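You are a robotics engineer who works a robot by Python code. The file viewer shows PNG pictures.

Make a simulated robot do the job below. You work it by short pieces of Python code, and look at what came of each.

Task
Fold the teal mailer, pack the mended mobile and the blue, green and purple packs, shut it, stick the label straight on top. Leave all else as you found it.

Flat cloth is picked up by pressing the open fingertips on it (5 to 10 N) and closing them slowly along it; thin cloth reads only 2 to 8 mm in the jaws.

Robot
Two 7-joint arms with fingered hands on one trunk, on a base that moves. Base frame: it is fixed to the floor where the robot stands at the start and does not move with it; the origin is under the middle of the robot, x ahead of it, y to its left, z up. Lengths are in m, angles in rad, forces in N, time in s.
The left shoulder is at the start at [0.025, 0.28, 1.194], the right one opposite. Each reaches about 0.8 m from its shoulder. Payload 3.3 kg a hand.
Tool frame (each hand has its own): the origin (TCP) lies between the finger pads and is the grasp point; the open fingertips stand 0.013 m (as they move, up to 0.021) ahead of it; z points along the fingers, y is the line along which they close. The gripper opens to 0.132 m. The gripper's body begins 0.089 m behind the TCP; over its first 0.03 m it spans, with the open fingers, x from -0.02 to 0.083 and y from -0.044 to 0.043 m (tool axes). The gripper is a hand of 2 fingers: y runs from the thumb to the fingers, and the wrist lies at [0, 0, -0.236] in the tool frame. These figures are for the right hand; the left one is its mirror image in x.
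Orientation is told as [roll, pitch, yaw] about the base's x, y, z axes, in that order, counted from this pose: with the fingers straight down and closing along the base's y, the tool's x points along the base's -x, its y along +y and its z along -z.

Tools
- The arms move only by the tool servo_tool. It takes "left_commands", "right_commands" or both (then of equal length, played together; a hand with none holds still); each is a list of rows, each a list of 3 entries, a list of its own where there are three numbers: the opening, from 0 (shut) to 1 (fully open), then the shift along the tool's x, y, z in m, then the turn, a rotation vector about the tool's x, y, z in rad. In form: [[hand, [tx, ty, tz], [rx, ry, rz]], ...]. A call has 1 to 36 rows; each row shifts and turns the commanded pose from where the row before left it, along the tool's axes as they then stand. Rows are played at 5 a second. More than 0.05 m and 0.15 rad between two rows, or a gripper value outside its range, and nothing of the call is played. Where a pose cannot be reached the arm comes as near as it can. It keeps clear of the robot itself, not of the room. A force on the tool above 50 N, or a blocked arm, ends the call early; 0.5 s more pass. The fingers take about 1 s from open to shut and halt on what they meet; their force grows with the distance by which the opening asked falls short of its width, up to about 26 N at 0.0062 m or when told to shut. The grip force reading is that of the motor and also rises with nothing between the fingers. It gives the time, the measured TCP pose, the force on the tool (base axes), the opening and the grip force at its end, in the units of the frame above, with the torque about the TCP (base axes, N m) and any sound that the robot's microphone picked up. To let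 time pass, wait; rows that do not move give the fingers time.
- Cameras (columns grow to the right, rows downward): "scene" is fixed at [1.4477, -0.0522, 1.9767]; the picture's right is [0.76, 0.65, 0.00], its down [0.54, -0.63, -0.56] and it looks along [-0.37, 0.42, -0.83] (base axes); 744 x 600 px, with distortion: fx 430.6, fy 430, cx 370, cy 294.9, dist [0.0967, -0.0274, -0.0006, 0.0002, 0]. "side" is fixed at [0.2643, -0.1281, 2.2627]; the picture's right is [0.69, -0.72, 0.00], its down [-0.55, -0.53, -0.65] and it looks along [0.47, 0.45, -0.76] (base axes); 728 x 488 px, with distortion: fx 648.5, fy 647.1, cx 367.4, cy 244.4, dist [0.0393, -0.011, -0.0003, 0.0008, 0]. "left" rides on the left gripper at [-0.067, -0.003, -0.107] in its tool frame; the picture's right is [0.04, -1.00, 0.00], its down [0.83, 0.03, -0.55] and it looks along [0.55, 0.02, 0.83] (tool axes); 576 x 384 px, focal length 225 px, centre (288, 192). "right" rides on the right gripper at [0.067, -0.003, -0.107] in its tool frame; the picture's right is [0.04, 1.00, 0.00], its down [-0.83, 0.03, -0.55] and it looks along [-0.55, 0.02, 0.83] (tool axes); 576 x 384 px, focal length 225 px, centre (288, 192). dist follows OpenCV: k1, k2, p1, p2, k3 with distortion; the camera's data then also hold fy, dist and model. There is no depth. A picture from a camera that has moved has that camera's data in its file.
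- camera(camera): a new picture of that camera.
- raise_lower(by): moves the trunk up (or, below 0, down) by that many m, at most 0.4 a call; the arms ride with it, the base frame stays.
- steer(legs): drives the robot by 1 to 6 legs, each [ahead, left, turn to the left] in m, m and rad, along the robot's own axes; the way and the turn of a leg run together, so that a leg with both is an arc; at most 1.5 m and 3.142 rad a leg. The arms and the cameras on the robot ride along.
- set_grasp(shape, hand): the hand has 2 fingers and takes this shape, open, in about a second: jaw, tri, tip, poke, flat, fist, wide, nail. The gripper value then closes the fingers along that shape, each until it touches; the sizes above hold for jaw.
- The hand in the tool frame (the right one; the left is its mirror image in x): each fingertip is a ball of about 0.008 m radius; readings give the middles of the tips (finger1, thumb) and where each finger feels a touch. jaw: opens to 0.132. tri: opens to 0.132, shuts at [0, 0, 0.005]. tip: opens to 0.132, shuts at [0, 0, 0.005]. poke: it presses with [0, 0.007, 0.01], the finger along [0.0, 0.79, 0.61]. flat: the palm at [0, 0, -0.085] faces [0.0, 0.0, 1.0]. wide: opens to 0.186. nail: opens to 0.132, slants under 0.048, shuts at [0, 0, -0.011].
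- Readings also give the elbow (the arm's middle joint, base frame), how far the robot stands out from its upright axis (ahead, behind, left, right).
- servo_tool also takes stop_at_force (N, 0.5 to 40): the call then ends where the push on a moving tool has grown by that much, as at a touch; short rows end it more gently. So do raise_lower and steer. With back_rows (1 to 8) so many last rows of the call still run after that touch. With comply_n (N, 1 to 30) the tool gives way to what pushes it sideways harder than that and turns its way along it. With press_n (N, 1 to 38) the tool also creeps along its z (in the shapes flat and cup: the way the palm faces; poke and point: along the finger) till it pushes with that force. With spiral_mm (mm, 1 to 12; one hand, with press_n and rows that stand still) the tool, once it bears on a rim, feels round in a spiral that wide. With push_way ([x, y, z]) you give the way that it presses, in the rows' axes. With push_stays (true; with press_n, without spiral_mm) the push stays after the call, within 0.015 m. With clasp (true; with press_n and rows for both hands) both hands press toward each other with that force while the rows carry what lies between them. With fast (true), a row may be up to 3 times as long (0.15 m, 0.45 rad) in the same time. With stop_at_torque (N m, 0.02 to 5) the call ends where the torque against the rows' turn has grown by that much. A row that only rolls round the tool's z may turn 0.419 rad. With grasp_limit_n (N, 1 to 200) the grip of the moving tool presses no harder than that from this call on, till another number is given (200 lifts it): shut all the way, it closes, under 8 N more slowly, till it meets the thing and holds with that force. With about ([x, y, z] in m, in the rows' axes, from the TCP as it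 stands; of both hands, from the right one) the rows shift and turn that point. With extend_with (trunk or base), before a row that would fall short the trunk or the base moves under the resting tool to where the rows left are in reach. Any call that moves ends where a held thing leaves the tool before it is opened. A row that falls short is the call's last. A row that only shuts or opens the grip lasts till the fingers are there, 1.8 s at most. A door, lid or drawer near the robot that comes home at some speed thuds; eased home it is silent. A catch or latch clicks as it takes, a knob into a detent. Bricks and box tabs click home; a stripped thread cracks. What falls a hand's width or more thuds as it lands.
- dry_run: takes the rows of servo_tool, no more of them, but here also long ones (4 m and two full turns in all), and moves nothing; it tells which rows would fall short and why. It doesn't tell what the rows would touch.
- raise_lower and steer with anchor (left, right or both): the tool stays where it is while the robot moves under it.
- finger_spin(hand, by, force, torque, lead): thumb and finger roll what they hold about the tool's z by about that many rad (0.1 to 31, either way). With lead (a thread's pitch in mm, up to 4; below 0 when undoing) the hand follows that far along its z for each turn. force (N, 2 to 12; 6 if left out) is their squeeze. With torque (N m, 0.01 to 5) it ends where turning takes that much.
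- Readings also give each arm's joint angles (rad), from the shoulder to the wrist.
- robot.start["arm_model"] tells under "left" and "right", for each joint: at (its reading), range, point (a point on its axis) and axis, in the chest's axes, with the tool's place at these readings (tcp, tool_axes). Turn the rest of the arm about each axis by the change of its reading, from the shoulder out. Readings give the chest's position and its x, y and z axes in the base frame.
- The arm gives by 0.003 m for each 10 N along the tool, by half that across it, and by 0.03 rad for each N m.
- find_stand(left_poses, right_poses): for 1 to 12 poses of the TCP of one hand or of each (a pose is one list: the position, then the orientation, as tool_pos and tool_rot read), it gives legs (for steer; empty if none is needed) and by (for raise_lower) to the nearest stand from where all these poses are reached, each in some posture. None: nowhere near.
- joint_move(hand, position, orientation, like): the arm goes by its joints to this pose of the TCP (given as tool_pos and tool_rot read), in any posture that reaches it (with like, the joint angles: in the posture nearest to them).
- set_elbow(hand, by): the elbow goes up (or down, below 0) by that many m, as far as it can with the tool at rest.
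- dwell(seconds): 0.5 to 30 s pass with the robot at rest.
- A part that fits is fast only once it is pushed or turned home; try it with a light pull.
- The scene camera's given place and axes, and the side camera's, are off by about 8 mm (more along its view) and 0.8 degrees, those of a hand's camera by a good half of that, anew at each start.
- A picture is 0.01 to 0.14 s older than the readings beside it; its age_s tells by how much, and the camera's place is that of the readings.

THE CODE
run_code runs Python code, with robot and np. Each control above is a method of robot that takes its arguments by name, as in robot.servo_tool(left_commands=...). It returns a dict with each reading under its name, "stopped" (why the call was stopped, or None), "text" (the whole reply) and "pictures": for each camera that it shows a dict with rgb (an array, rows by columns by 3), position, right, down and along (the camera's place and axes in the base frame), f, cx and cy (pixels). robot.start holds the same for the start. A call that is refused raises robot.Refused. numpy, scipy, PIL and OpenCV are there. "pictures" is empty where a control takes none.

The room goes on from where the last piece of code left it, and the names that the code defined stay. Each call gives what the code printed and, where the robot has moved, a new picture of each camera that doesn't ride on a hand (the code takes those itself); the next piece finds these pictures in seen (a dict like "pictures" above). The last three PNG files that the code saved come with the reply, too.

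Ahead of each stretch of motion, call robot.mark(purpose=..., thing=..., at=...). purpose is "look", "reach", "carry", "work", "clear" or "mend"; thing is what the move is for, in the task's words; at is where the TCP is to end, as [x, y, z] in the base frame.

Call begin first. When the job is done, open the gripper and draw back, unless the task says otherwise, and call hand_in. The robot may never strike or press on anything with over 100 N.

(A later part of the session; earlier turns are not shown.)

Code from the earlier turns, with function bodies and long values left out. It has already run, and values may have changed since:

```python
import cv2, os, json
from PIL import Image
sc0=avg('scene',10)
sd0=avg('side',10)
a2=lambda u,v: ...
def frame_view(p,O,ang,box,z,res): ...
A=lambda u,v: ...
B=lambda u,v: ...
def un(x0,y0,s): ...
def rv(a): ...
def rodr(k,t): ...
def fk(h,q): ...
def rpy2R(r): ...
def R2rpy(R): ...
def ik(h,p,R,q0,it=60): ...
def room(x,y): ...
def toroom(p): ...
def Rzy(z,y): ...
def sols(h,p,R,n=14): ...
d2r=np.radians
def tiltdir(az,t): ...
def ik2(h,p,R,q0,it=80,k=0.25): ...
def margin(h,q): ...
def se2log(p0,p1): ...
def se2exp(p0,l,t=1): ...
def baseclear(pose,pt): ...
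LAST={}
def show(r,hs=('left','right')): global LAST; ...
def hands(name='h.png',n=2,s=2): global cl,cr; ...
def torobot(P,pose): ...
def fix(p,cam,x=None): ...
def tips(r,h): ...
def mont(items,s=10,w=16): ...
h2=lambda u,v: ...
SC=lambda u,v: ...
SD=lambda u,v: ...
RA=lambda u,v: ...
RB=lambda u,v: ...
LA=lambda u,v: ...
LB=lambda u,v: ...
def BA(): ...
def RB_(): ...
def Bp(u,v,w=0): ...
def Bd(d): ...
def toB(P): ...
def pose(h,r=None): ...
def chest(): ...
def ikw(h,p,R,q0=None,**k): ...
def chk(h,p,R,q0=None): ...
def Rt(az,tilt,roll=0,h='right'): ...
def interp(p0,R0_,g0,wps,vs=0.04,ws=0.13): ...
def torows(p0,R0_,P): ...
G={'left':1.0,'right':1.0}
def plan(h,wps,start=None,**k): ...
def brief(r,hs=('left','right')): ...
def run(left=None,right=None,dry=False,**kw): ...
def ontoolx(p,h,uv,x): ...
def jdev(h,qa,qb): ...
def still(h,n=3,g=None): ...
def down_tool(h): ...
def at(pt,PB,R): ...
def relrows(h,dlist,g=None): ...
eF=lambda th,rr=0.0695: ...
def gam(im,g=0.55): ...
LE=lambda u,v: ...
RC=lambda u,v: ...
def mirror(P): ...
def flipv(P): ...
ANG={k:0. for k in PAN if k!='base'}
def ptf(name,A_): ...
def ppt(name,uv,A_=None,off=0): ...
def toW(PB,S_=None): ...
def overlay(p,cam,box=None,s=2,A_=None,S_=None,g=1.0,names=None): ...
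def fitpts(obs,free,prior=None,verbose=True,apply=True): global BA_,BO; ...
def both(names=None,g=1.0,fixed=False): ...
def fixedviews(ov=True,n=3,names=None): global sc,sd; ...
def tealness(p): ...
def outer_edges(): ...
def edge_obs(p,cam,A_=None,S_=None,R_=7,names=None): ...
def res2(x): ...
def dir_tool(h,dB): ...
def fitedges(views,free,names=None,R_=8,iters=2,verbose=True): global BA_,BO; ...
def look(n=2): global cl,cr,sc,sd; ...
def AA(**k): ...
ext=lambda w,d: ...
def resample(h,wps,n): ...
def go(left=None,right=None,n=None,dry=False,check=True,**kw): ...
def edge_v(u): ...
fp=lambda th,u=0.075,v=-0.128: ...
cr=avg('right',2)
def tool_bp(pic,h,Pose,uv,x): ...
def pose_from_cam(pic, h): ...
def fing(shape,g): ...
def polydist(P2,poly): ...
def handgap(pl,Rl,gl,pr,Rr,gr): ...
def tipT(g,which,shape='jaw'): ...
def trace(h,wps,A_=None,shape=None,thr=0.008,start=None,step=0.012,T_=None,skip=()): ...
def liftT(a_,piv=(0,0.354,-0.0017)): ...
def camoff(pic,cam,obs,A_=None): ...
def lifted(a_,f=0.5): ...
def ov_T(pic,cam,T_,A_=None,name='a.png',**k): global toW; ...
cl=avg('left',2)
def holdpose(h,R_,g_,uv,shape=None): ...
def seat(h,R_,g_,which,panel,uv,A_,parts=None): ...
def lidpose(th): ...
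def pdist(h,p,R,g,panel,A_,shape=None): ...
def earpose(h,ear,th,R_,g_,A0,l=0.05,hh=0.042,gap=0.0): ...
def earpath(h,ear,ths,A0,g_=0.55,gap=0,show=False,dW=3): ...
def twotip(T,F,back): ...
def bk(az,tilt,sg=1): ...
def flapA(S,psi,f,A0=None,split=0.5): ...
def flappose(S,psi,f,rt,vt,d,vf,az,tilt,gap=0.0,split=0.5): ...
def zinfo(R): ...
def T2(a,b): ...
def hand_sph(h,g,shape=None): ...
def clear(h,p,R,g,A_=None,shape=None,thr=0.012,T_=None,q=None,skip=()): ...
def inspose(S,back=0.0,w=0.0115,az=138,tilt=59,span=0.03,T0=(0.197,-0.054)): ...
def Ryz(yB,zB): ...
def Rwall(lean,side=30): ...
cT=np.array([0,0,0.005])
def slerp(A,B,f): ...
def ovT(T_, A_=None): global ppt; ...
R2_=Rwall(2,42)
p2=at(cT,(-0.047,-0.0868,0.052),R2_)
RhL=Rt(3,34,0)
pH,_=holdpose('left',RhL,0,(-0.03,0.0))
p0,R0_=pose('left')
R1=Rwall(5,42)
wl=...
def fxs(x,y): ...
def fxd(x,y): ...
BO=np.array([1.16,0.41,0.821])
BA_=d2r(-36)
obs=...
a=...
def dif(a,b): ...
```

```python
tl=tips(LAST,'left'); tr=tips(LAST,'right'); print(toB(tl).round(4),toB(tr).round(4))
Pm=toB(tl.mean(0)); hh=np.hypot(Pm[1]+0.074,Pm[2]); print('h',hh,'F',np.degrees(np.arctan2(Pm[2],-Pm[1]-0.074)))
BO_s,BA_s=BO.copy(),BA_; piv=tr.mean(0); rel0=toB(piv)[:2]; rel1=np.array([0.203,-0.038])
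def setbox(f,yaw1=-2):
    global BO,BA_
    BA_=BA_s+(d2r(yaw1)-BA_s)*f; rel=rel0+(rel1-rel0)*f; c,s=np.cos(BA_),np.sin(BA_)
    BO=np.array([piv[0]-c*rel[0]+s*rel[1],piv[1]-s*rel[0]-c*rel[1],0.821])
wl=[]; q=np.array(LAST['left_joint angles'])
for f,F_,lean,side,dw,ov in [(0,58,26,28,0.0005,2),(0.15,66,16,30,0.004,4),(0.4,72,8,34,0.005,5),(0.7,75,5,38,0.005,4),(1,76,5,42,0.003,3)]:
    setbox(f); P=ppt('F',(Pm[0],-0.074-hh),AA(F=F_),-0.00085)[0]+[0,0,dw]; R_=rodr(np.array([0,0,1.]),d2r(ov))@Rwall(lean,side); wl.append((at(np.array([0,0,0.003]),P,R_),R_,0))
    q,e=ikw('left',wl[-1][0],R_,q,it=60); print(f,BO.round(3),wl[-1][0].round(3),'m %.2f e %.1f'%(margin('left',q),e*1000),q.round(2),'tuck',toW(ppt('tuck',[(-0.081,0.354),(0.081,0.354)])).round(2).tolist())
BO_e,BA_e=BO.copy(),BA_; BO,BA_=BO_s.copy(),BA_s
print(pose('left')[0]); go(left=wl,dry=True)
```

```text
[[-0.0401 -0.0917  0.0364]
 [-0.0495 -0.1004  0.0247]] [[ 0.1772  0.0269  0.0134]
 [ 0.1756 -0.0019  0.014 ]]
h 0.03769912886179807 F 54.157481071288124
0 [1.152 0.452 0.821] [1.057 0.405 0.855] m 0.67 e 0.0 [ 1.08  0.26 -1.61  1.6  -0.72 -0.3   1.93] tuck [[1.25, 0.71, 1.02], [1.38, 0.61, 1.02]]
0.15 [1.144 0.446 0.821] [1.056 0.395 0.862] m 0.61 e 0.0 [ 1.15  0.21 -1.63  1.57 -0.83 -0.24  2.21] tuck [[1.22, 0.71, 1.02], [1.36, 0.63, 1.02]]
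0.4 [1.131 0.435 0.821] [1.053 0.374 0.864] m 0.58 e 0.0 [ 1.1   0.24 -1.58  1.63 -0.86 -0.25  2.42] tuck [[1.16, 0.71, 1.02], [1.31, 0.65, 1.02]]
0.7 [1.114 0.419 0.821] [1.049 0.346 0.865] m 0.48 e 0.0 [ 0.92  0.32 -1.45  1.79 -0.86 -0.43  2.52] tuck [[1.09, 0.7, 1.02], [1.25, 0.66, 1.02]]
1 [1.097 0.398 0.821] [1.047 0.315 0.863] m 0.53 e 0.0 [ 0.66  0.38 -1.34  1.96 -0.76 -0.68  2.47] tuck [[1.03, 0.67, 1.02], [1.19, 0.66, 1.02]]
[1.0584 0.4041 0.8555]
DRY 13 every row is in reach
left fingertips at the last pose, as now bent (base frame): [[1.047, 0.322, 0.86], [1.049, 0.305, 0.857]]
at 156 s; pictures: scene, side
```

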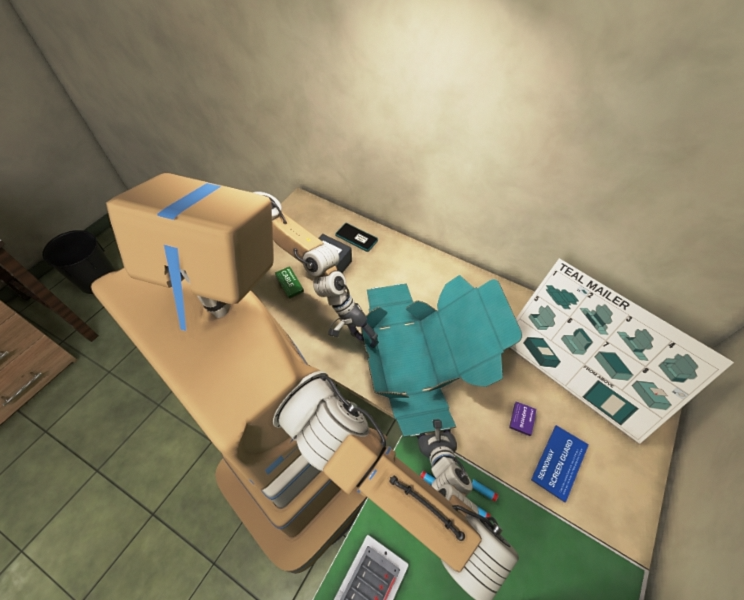

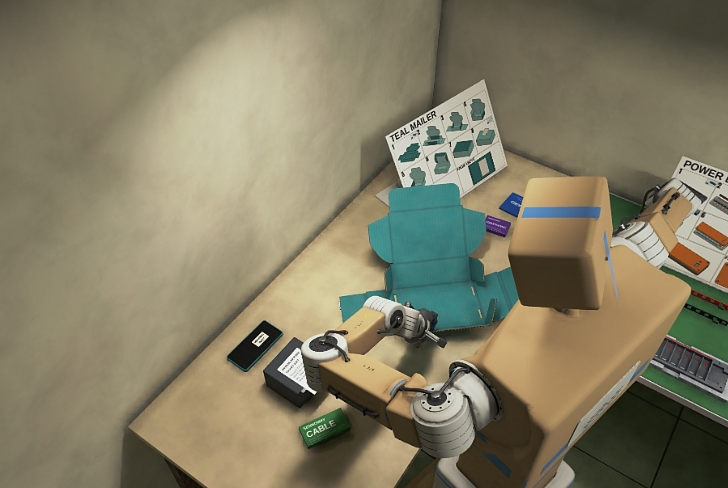

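```python
setbox(0.93); P=ppt('F',(Pm[0],-0.074-hh),AA(F=76),-0.00085)[0]+[0,0,0.003]; R_=rodr(np.array([0,0,1.]),d2r(3))@Rwall(5,41); wl[-1]=(at(np.array([0,0,0.003]),P,R_),R_,0)
robot.mark(purpose='mend',thing='teal mailer: slide it back into place',at=wl[-1][0].tolist())
r=go(left=wl,n=14)
V=look(); ANG.update(F=76,oR=20); print(BO,np.degrees(BA_)); fixedviews(True); both()
```

```text
t 159.6 stopped: None {'left_touch': [[0.0014, 0.0004, 0.0015], [-0.0012, -0.0037, 0.0028]], "left joints allow a turn about the tool's z of": [6.109, -0.873]}
  left tcpB [-0.0486 -0.0853  0.0412] zB [ 0.64  0.1  -0.76] F_B [-1.5  1.2  2.4] gap 0.0078 gf 26.3 tipsB [[-0.0478, -0.08, 0.04], [-0.0469, -0.0924, 0.039]] q [0.83, 0.36, -1.48, 1.94, -0.75, -0.61, 2.57]
[1.1008 0.4031 0.821 ] -4.537184623640619
at 160 s; pictures: scene, side, fx.png, hl.png, hr.png
```

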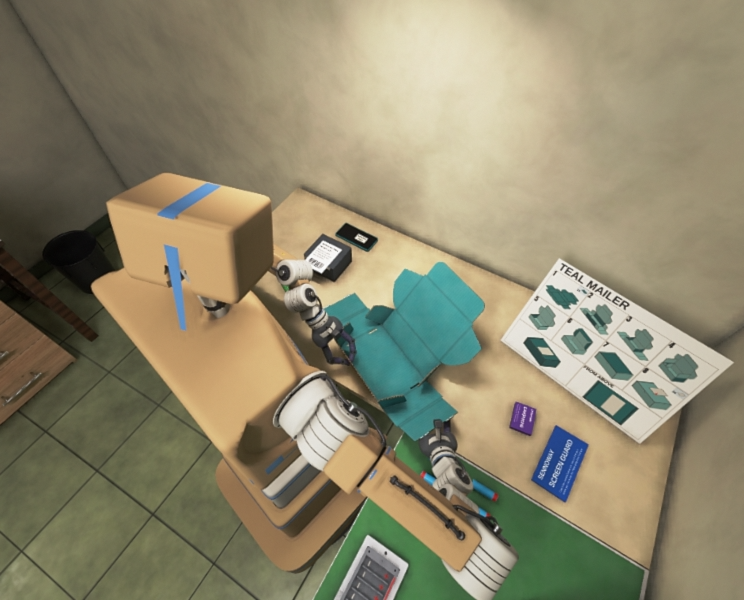

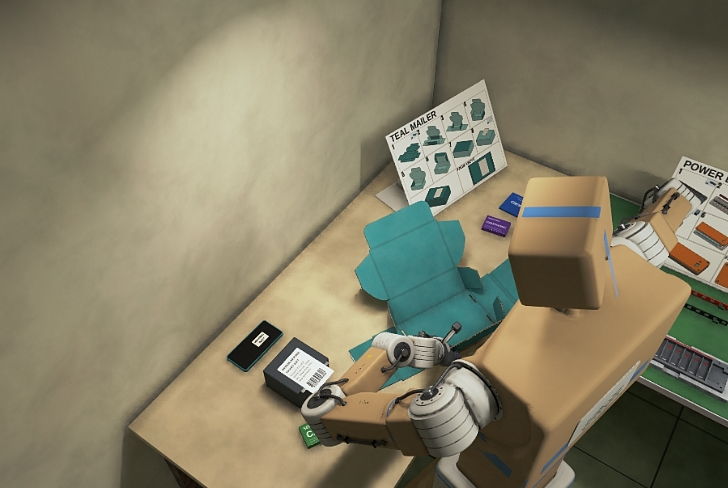

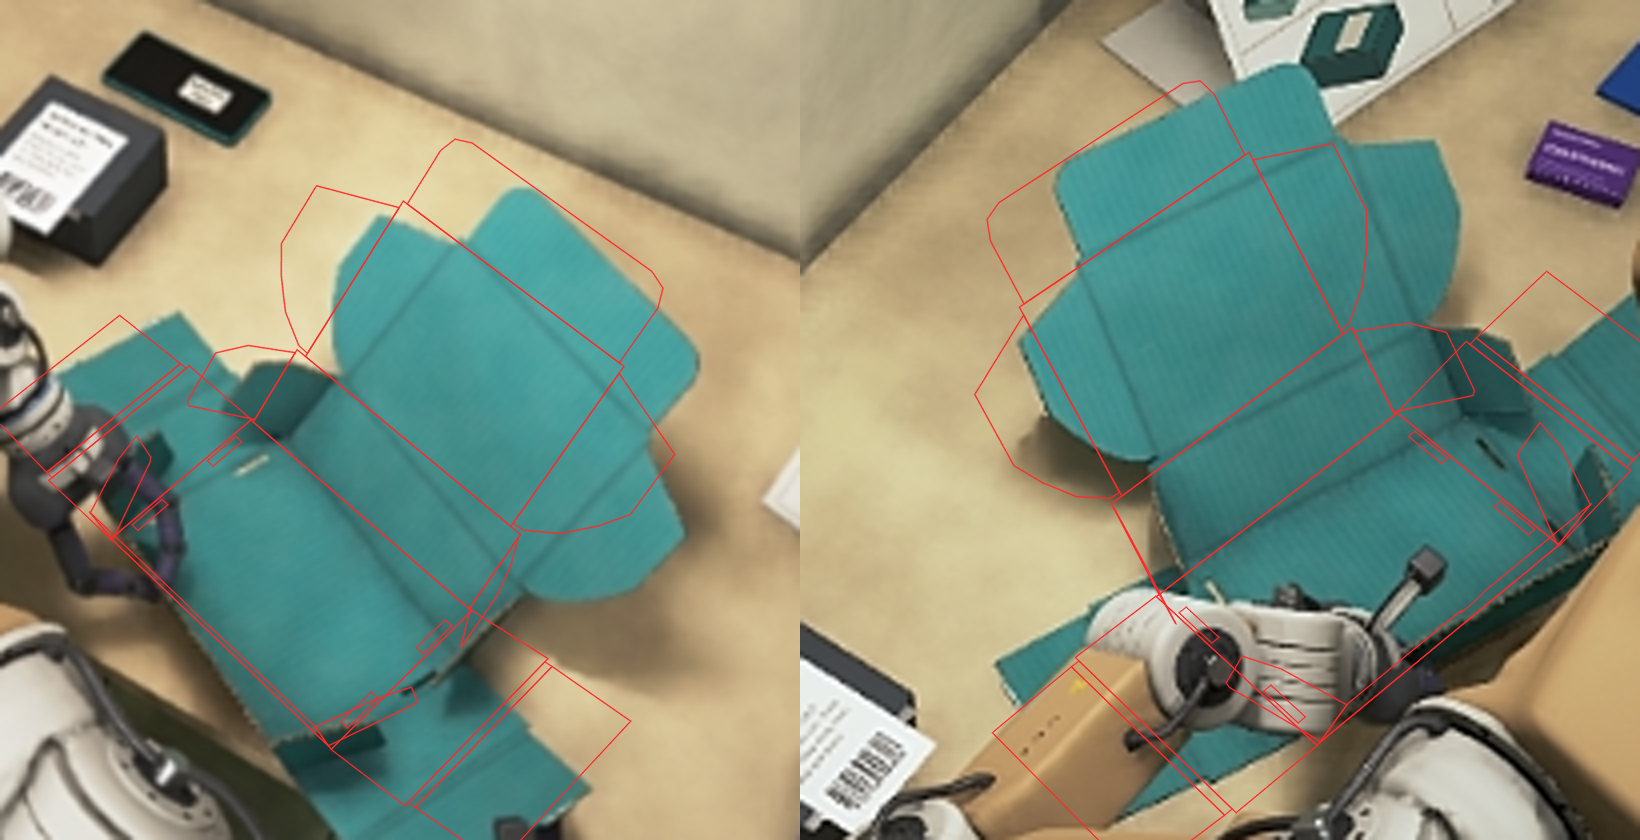

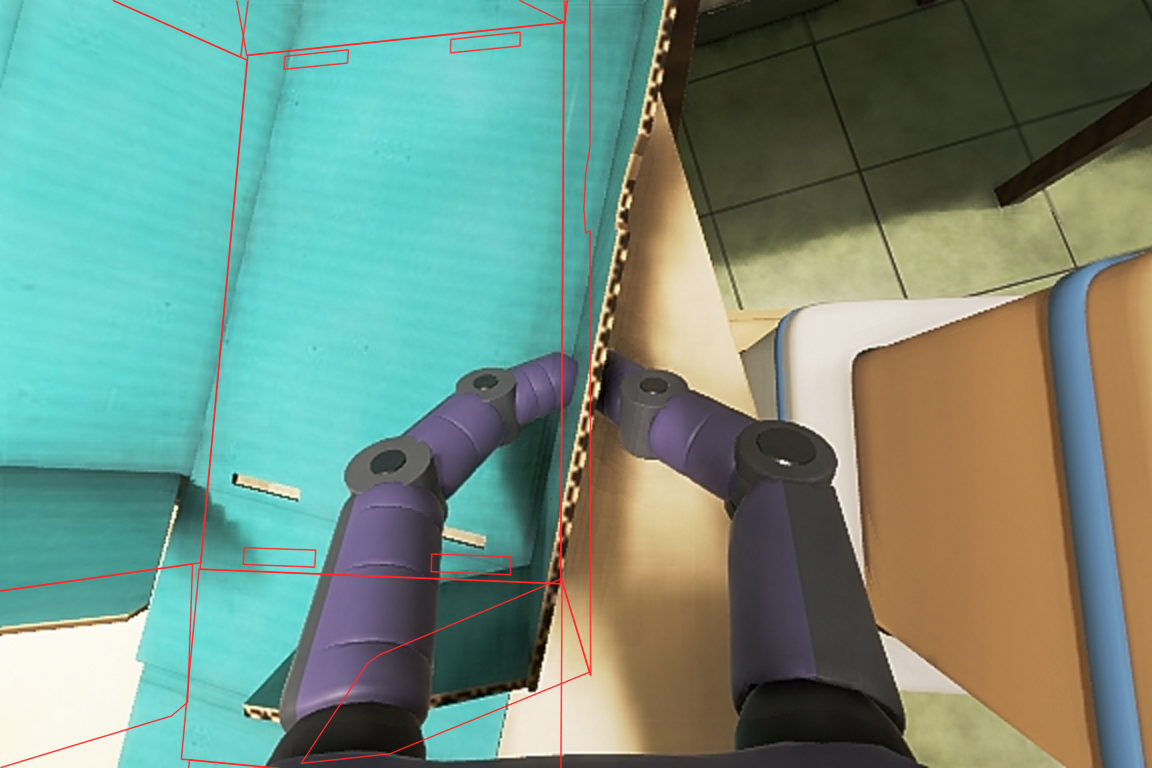

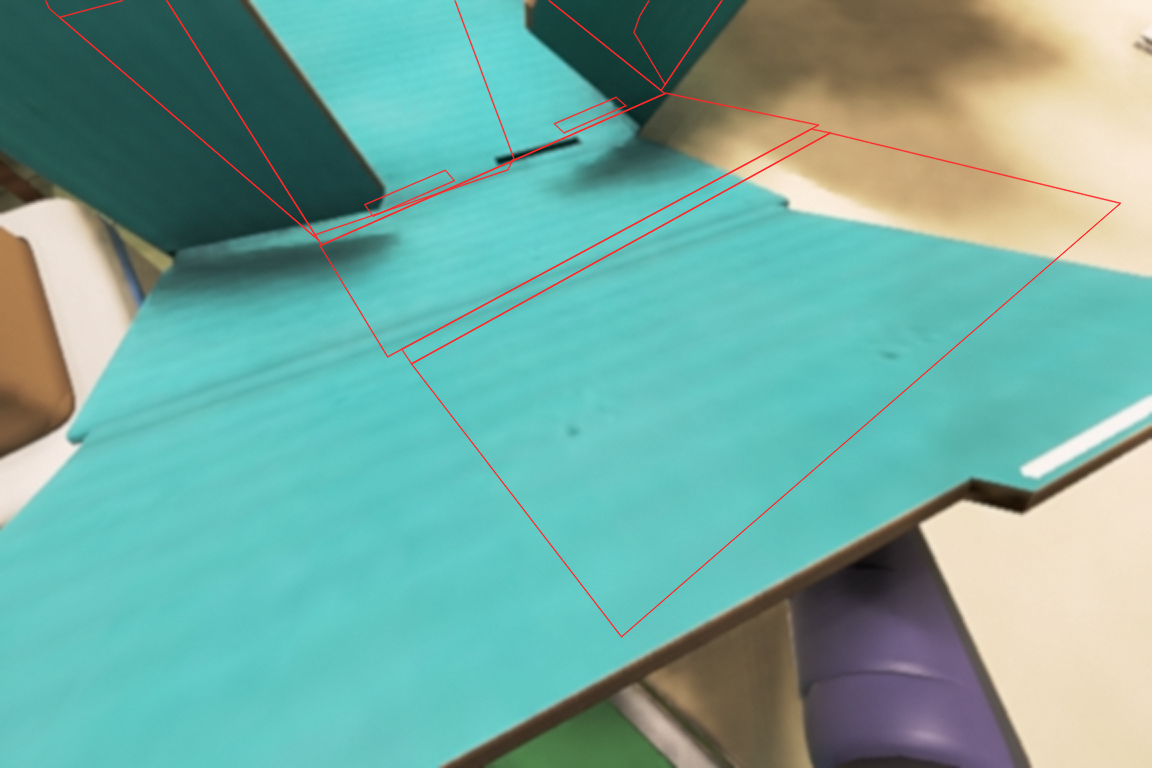

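```python
BO=np.array([1.115,0.385,0.821]); BA_=d2r(-17); ANG.update(F=78,oR=22,sR=5,iR=5)
obs=[(sc,'scene','iL',(-0.2615,0.068),fxs(179,312)),(sc,'scene','base',(-0.1145,0.074),fxs(281,441)),(sc,'scene','lid',(-0.103,0.289),fxs(461,236)),
(sd,'side','lid',(-0.103,0.289),fxd(1078,266)),(sd,'side','lid',(0.103,0.289),fxd(1338,138)),(sd,'side','iL',(-0.2615,0.068),fxd(995,664)),(cr,'right','base',(0.1145,-0.074),h2(176,256)),(cr,'right','base',(0.1145,0.074),h2(638,135)),
(cr,'right','oR',(0.1855,-0.0745),h2(69,440)),(cr,'right','oR',(0.1855,0.0745),h2(788,202)),(cl,'left','F',(-0.112,-0.1435),h2(530,690)),(cl,'left','base',(-0.1145,0.074),h2(186,481))]
fitpts(obs,['x','y','yaw','B','oR','F']); print(BO,np.degrees(BA_),toB(tips(LAST,'left')).round(4),toB(tips(LAST,'right')).round(4),edge_v(0.1145),edge_v(-0.1145))
fixedviews(True); both()
```

```text
{'x': np.float64(-2.08), 'y': np.float64(1.73), 'yaw': np.float64(0.08), 'B': np.float64(44.6), 'oR': np.float64(29.9), 'F': np.float64(77.9)} res [ 0.8  1.4  5.2  3.   2.7  0.9 17.7 17.2  9.6 14.4  1.3  4.4]
[1.1129 0.3867 0.821 ] -16.920210271048795 [[-0.0458 -0.0763  0.04  ]
 [-0.0424 -0.0881  0.039 ]] [[0.1936 0.0376 0.0149]
 [0.1817 0.0113 0.0157]] -0.066 -0.18000000000000002
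at 160 s; pictures: fx.png, hl.png, hr.png
```

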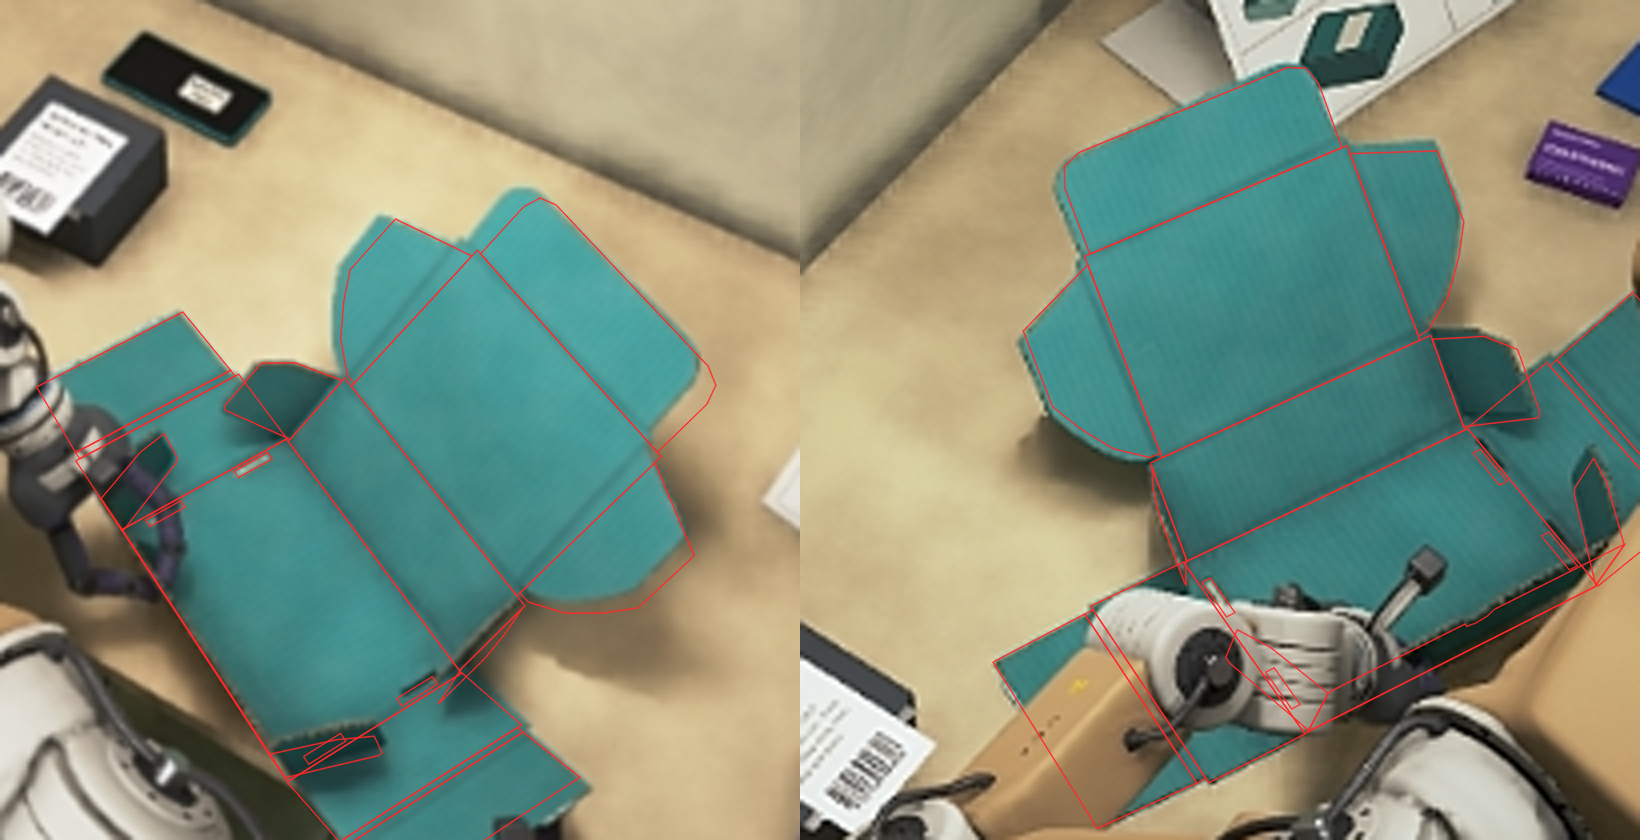

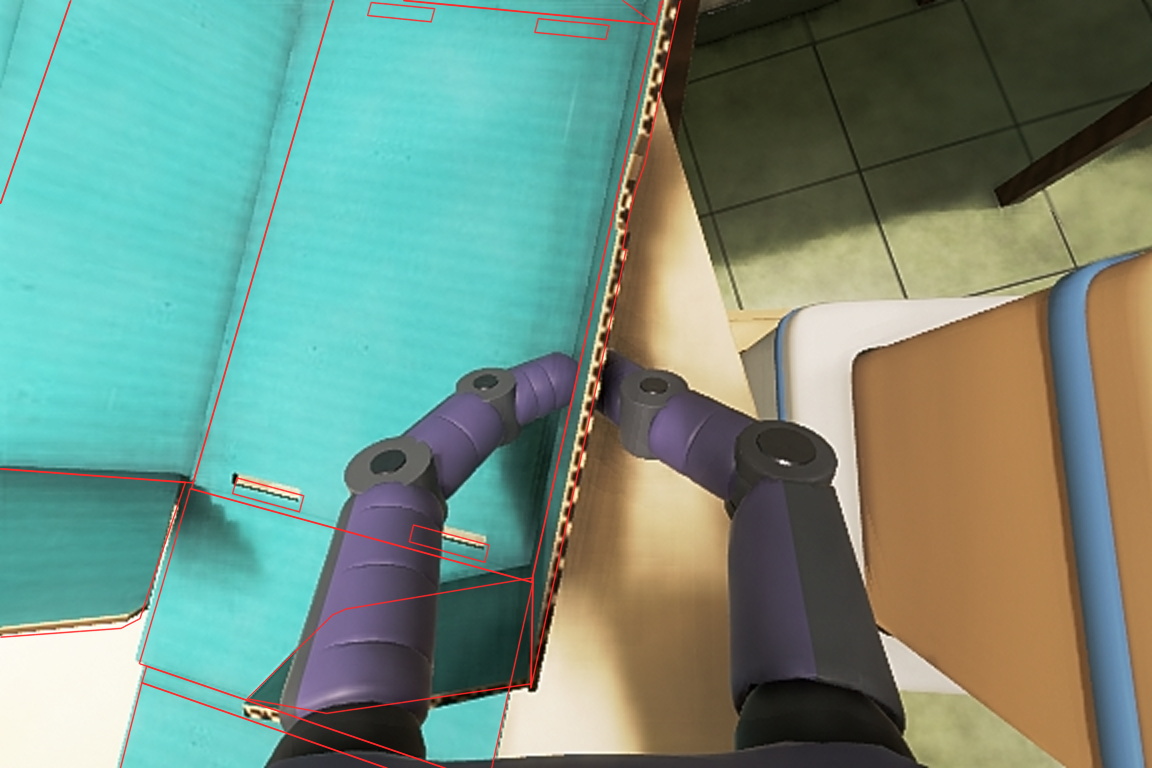

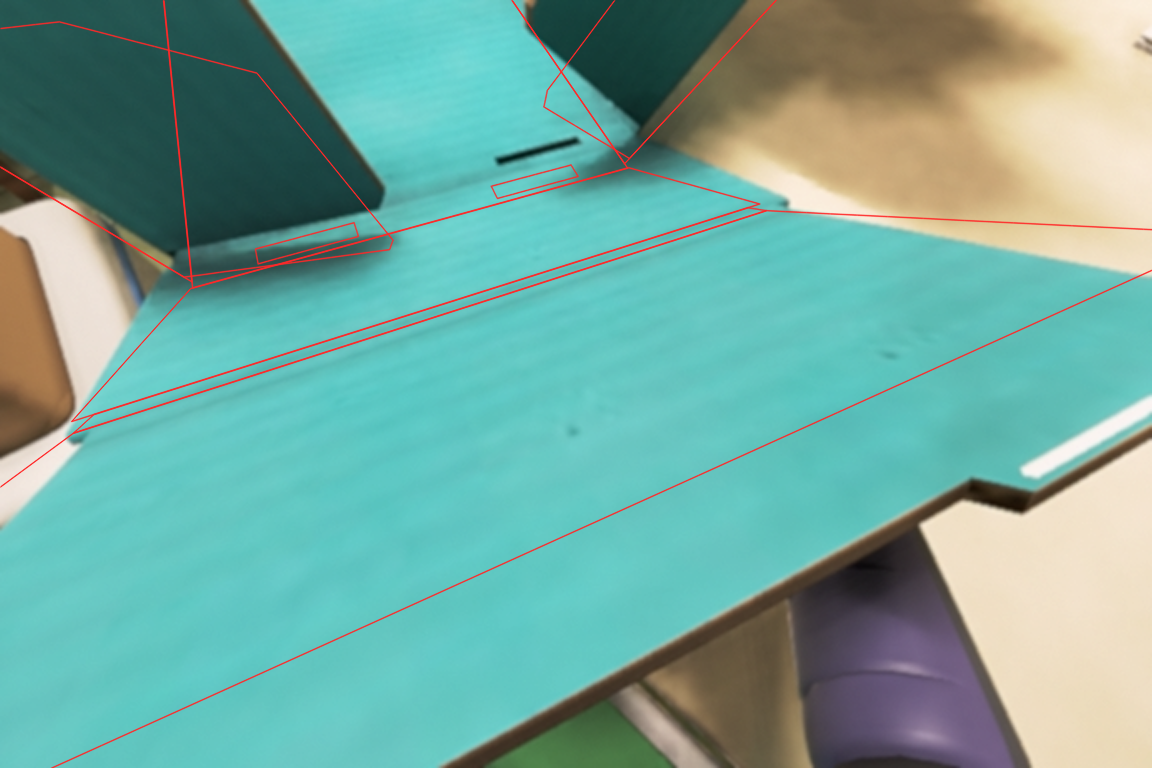

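```python
pl,Rl0=pose('left'); pr,Rr0=pose('right'); dl=np.array([-0.010,0.006,0.001])
wr=[]; 
for f in (0.5,1):
    Rz=rodr(np.array([0,0,1.]),d2r(13*f)); wr.append((pl+dl*f*[1,1,0]+Rz@(pr-pl),Rr0,G['right']))
print(wr[-1][0]-pr)
Rl1=rodr(np.array([0,0,1.]),d2r(3))@Rl0
robot.mark(purpose='mend',thing='teal mailer: slide it back into place',at=wr[-1][0].tolist())
r=go(left=[(pl+dl,Rl1,0)],right=wr,n=6)
V=look(); BO=np.array([1.09,0.405,0.821]); BA_=d2r(-4); ANG.update(B=47,oR=18,sR=4,iR=4); fixedviews(True); both()
```

```text
[-0.0236  0.0631  0.    ]
t 161.1 stopped: None {'left_touch': [[0.0002, 0.0003, 0.0016], [-0.001, -0.0036, 0.002]], 'right_touch': [None, [0.009, -0.0476, -0.0437]], "left joints allow a turn about the tool's z of": [6.109, -0.873], "right joints allow a turn about the tool's z of": [0.524, -5.585]}
  left tcpB [-0.0569 -0.0783  0.0418] zB [ 0.59  0.27 -0.76] F_B [ 0.  -0.8  3.7] gap 0.0078 gf 25.9 tipsB [[-0.0575, -0.073, 0.0406], [-0.0534, -0.0846, 0.0396]] q [0.81, 0.4, -1.47, 1.97, -0.73, -0.65, 2.58]
  right tcpB [0.1503 0.0774 0.016 ] zB [-0.78  0.36 -0.51] F_B [ 1.5  0.2 -0.4] gap 0.0126 gf 0.0 tipsB [[0.1525, 0.0919, 0.0135], [0.1405, 0.0655, 0.0143]] q [0.72, 1.18, -1.74, 1.69, 0.24, 0.25, 2.48]
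at 161 s; pictures: scene, side, fx.png, hl.png, hr.png
```

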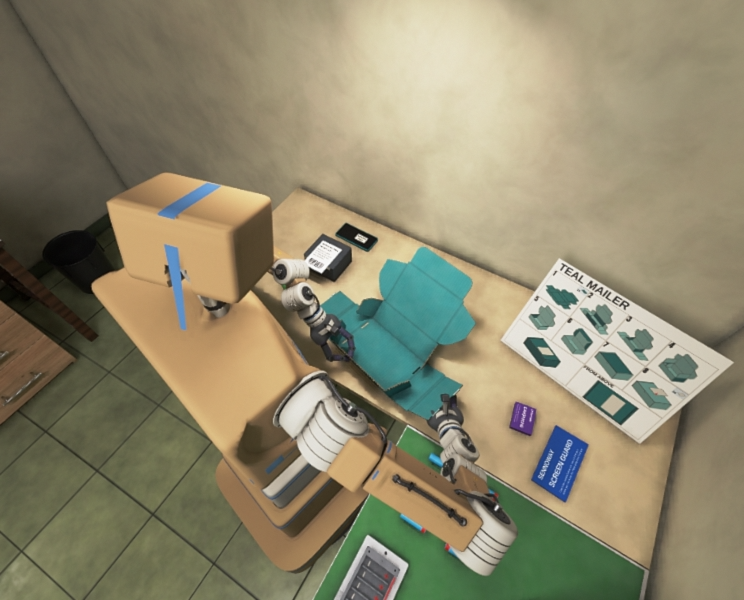

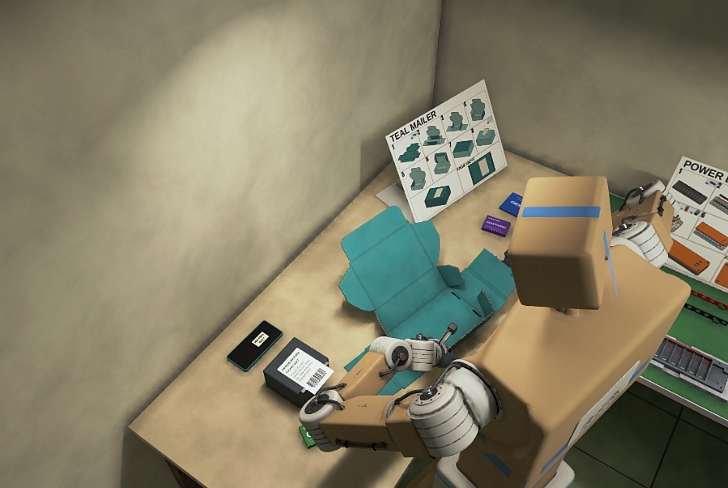

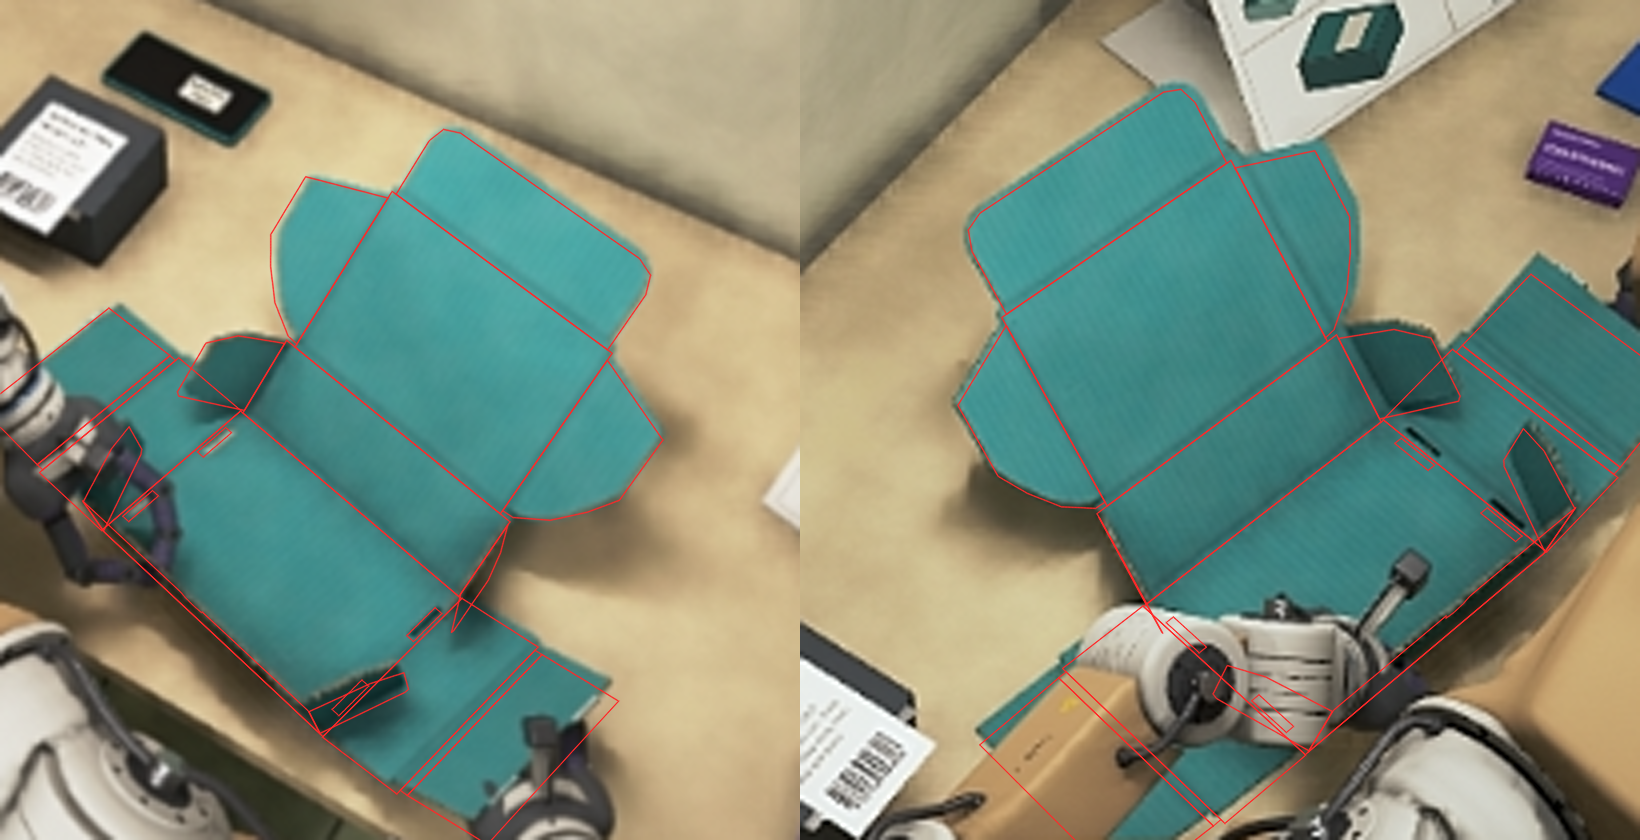

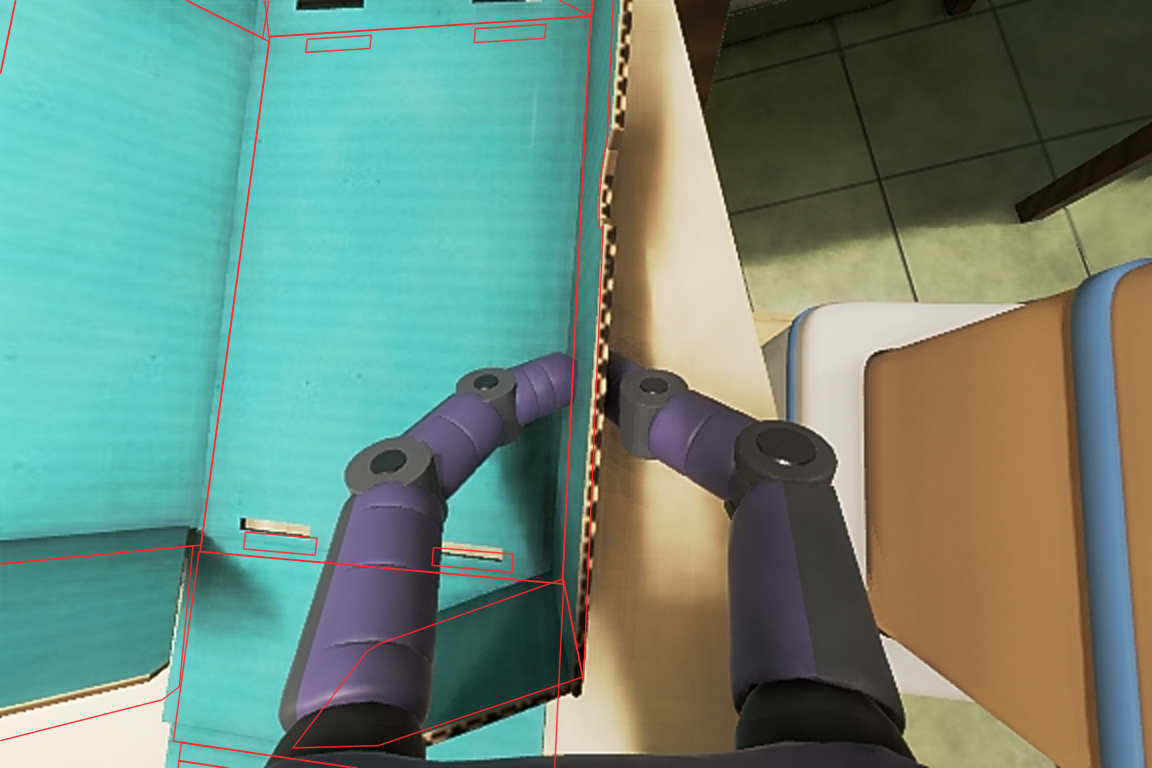

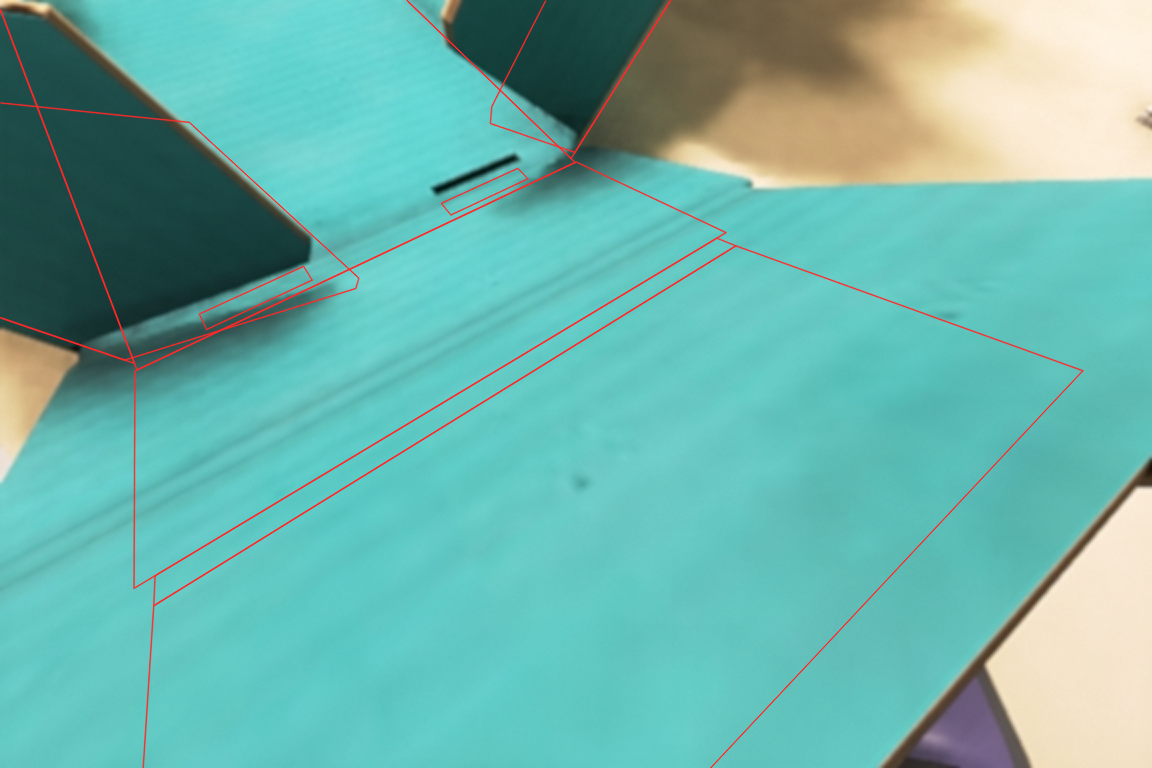

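```python
robot.mark(purpose='work',thing='teal mailer: hold it down by the front wall',at=pose('left')[0].tolist())
r=run(left=still('left',4),press_n=13,push_stays=True,push_way=down_tool('left'))
V=look(); BO=np.array([1.0935,0.4085,0.821]); BA_=d2r(-4); ANG.update(B=48,oR=30,sR=3,iR=3,F=77)
fitedges(V[:2],['x','y','yaw','B'],names=['lid','tuck','wR','wL','eBL'],iters=3)
fixedviews(True); both()
```

```text
t 162.2 stopped: None {'left_mean force': [1.48, -0.48, 7.34], 'left_still pressing with': 13, 'left_touch': [[0.0016, 0.0009, 0.0019], [-0.0011, -0.0025, 0.0019]], 'right_mean force': [0.58, 0.12, -1.66], 'right_touch': [None, [0.0089, -0.048, -0.0429]], "left joints allow a turn about the tool's z of": [6.109, -1.047]}
  left tcpB [-0.0463 -0.0816  0.0387] zB [ 0.64  0.13 -0.76] F_B [3.  0.2 9.3] gap 0.0078 gf 25.6 tipsB [[-0.0457, -0.0763, 0.0375], [-0.0443, -0.0886, 0.0365]] q [0.8, 0.4, -1.48, 1.96, -0.7, -0.65, 2.55]
n [103, 85] rms 0.46 [1.0926 0.4068 0.821 ] -5.52 {'B': np.float64(47.4)}
at 162 s; pictures: scene, side, fx.png, hl.png, hr.png
```

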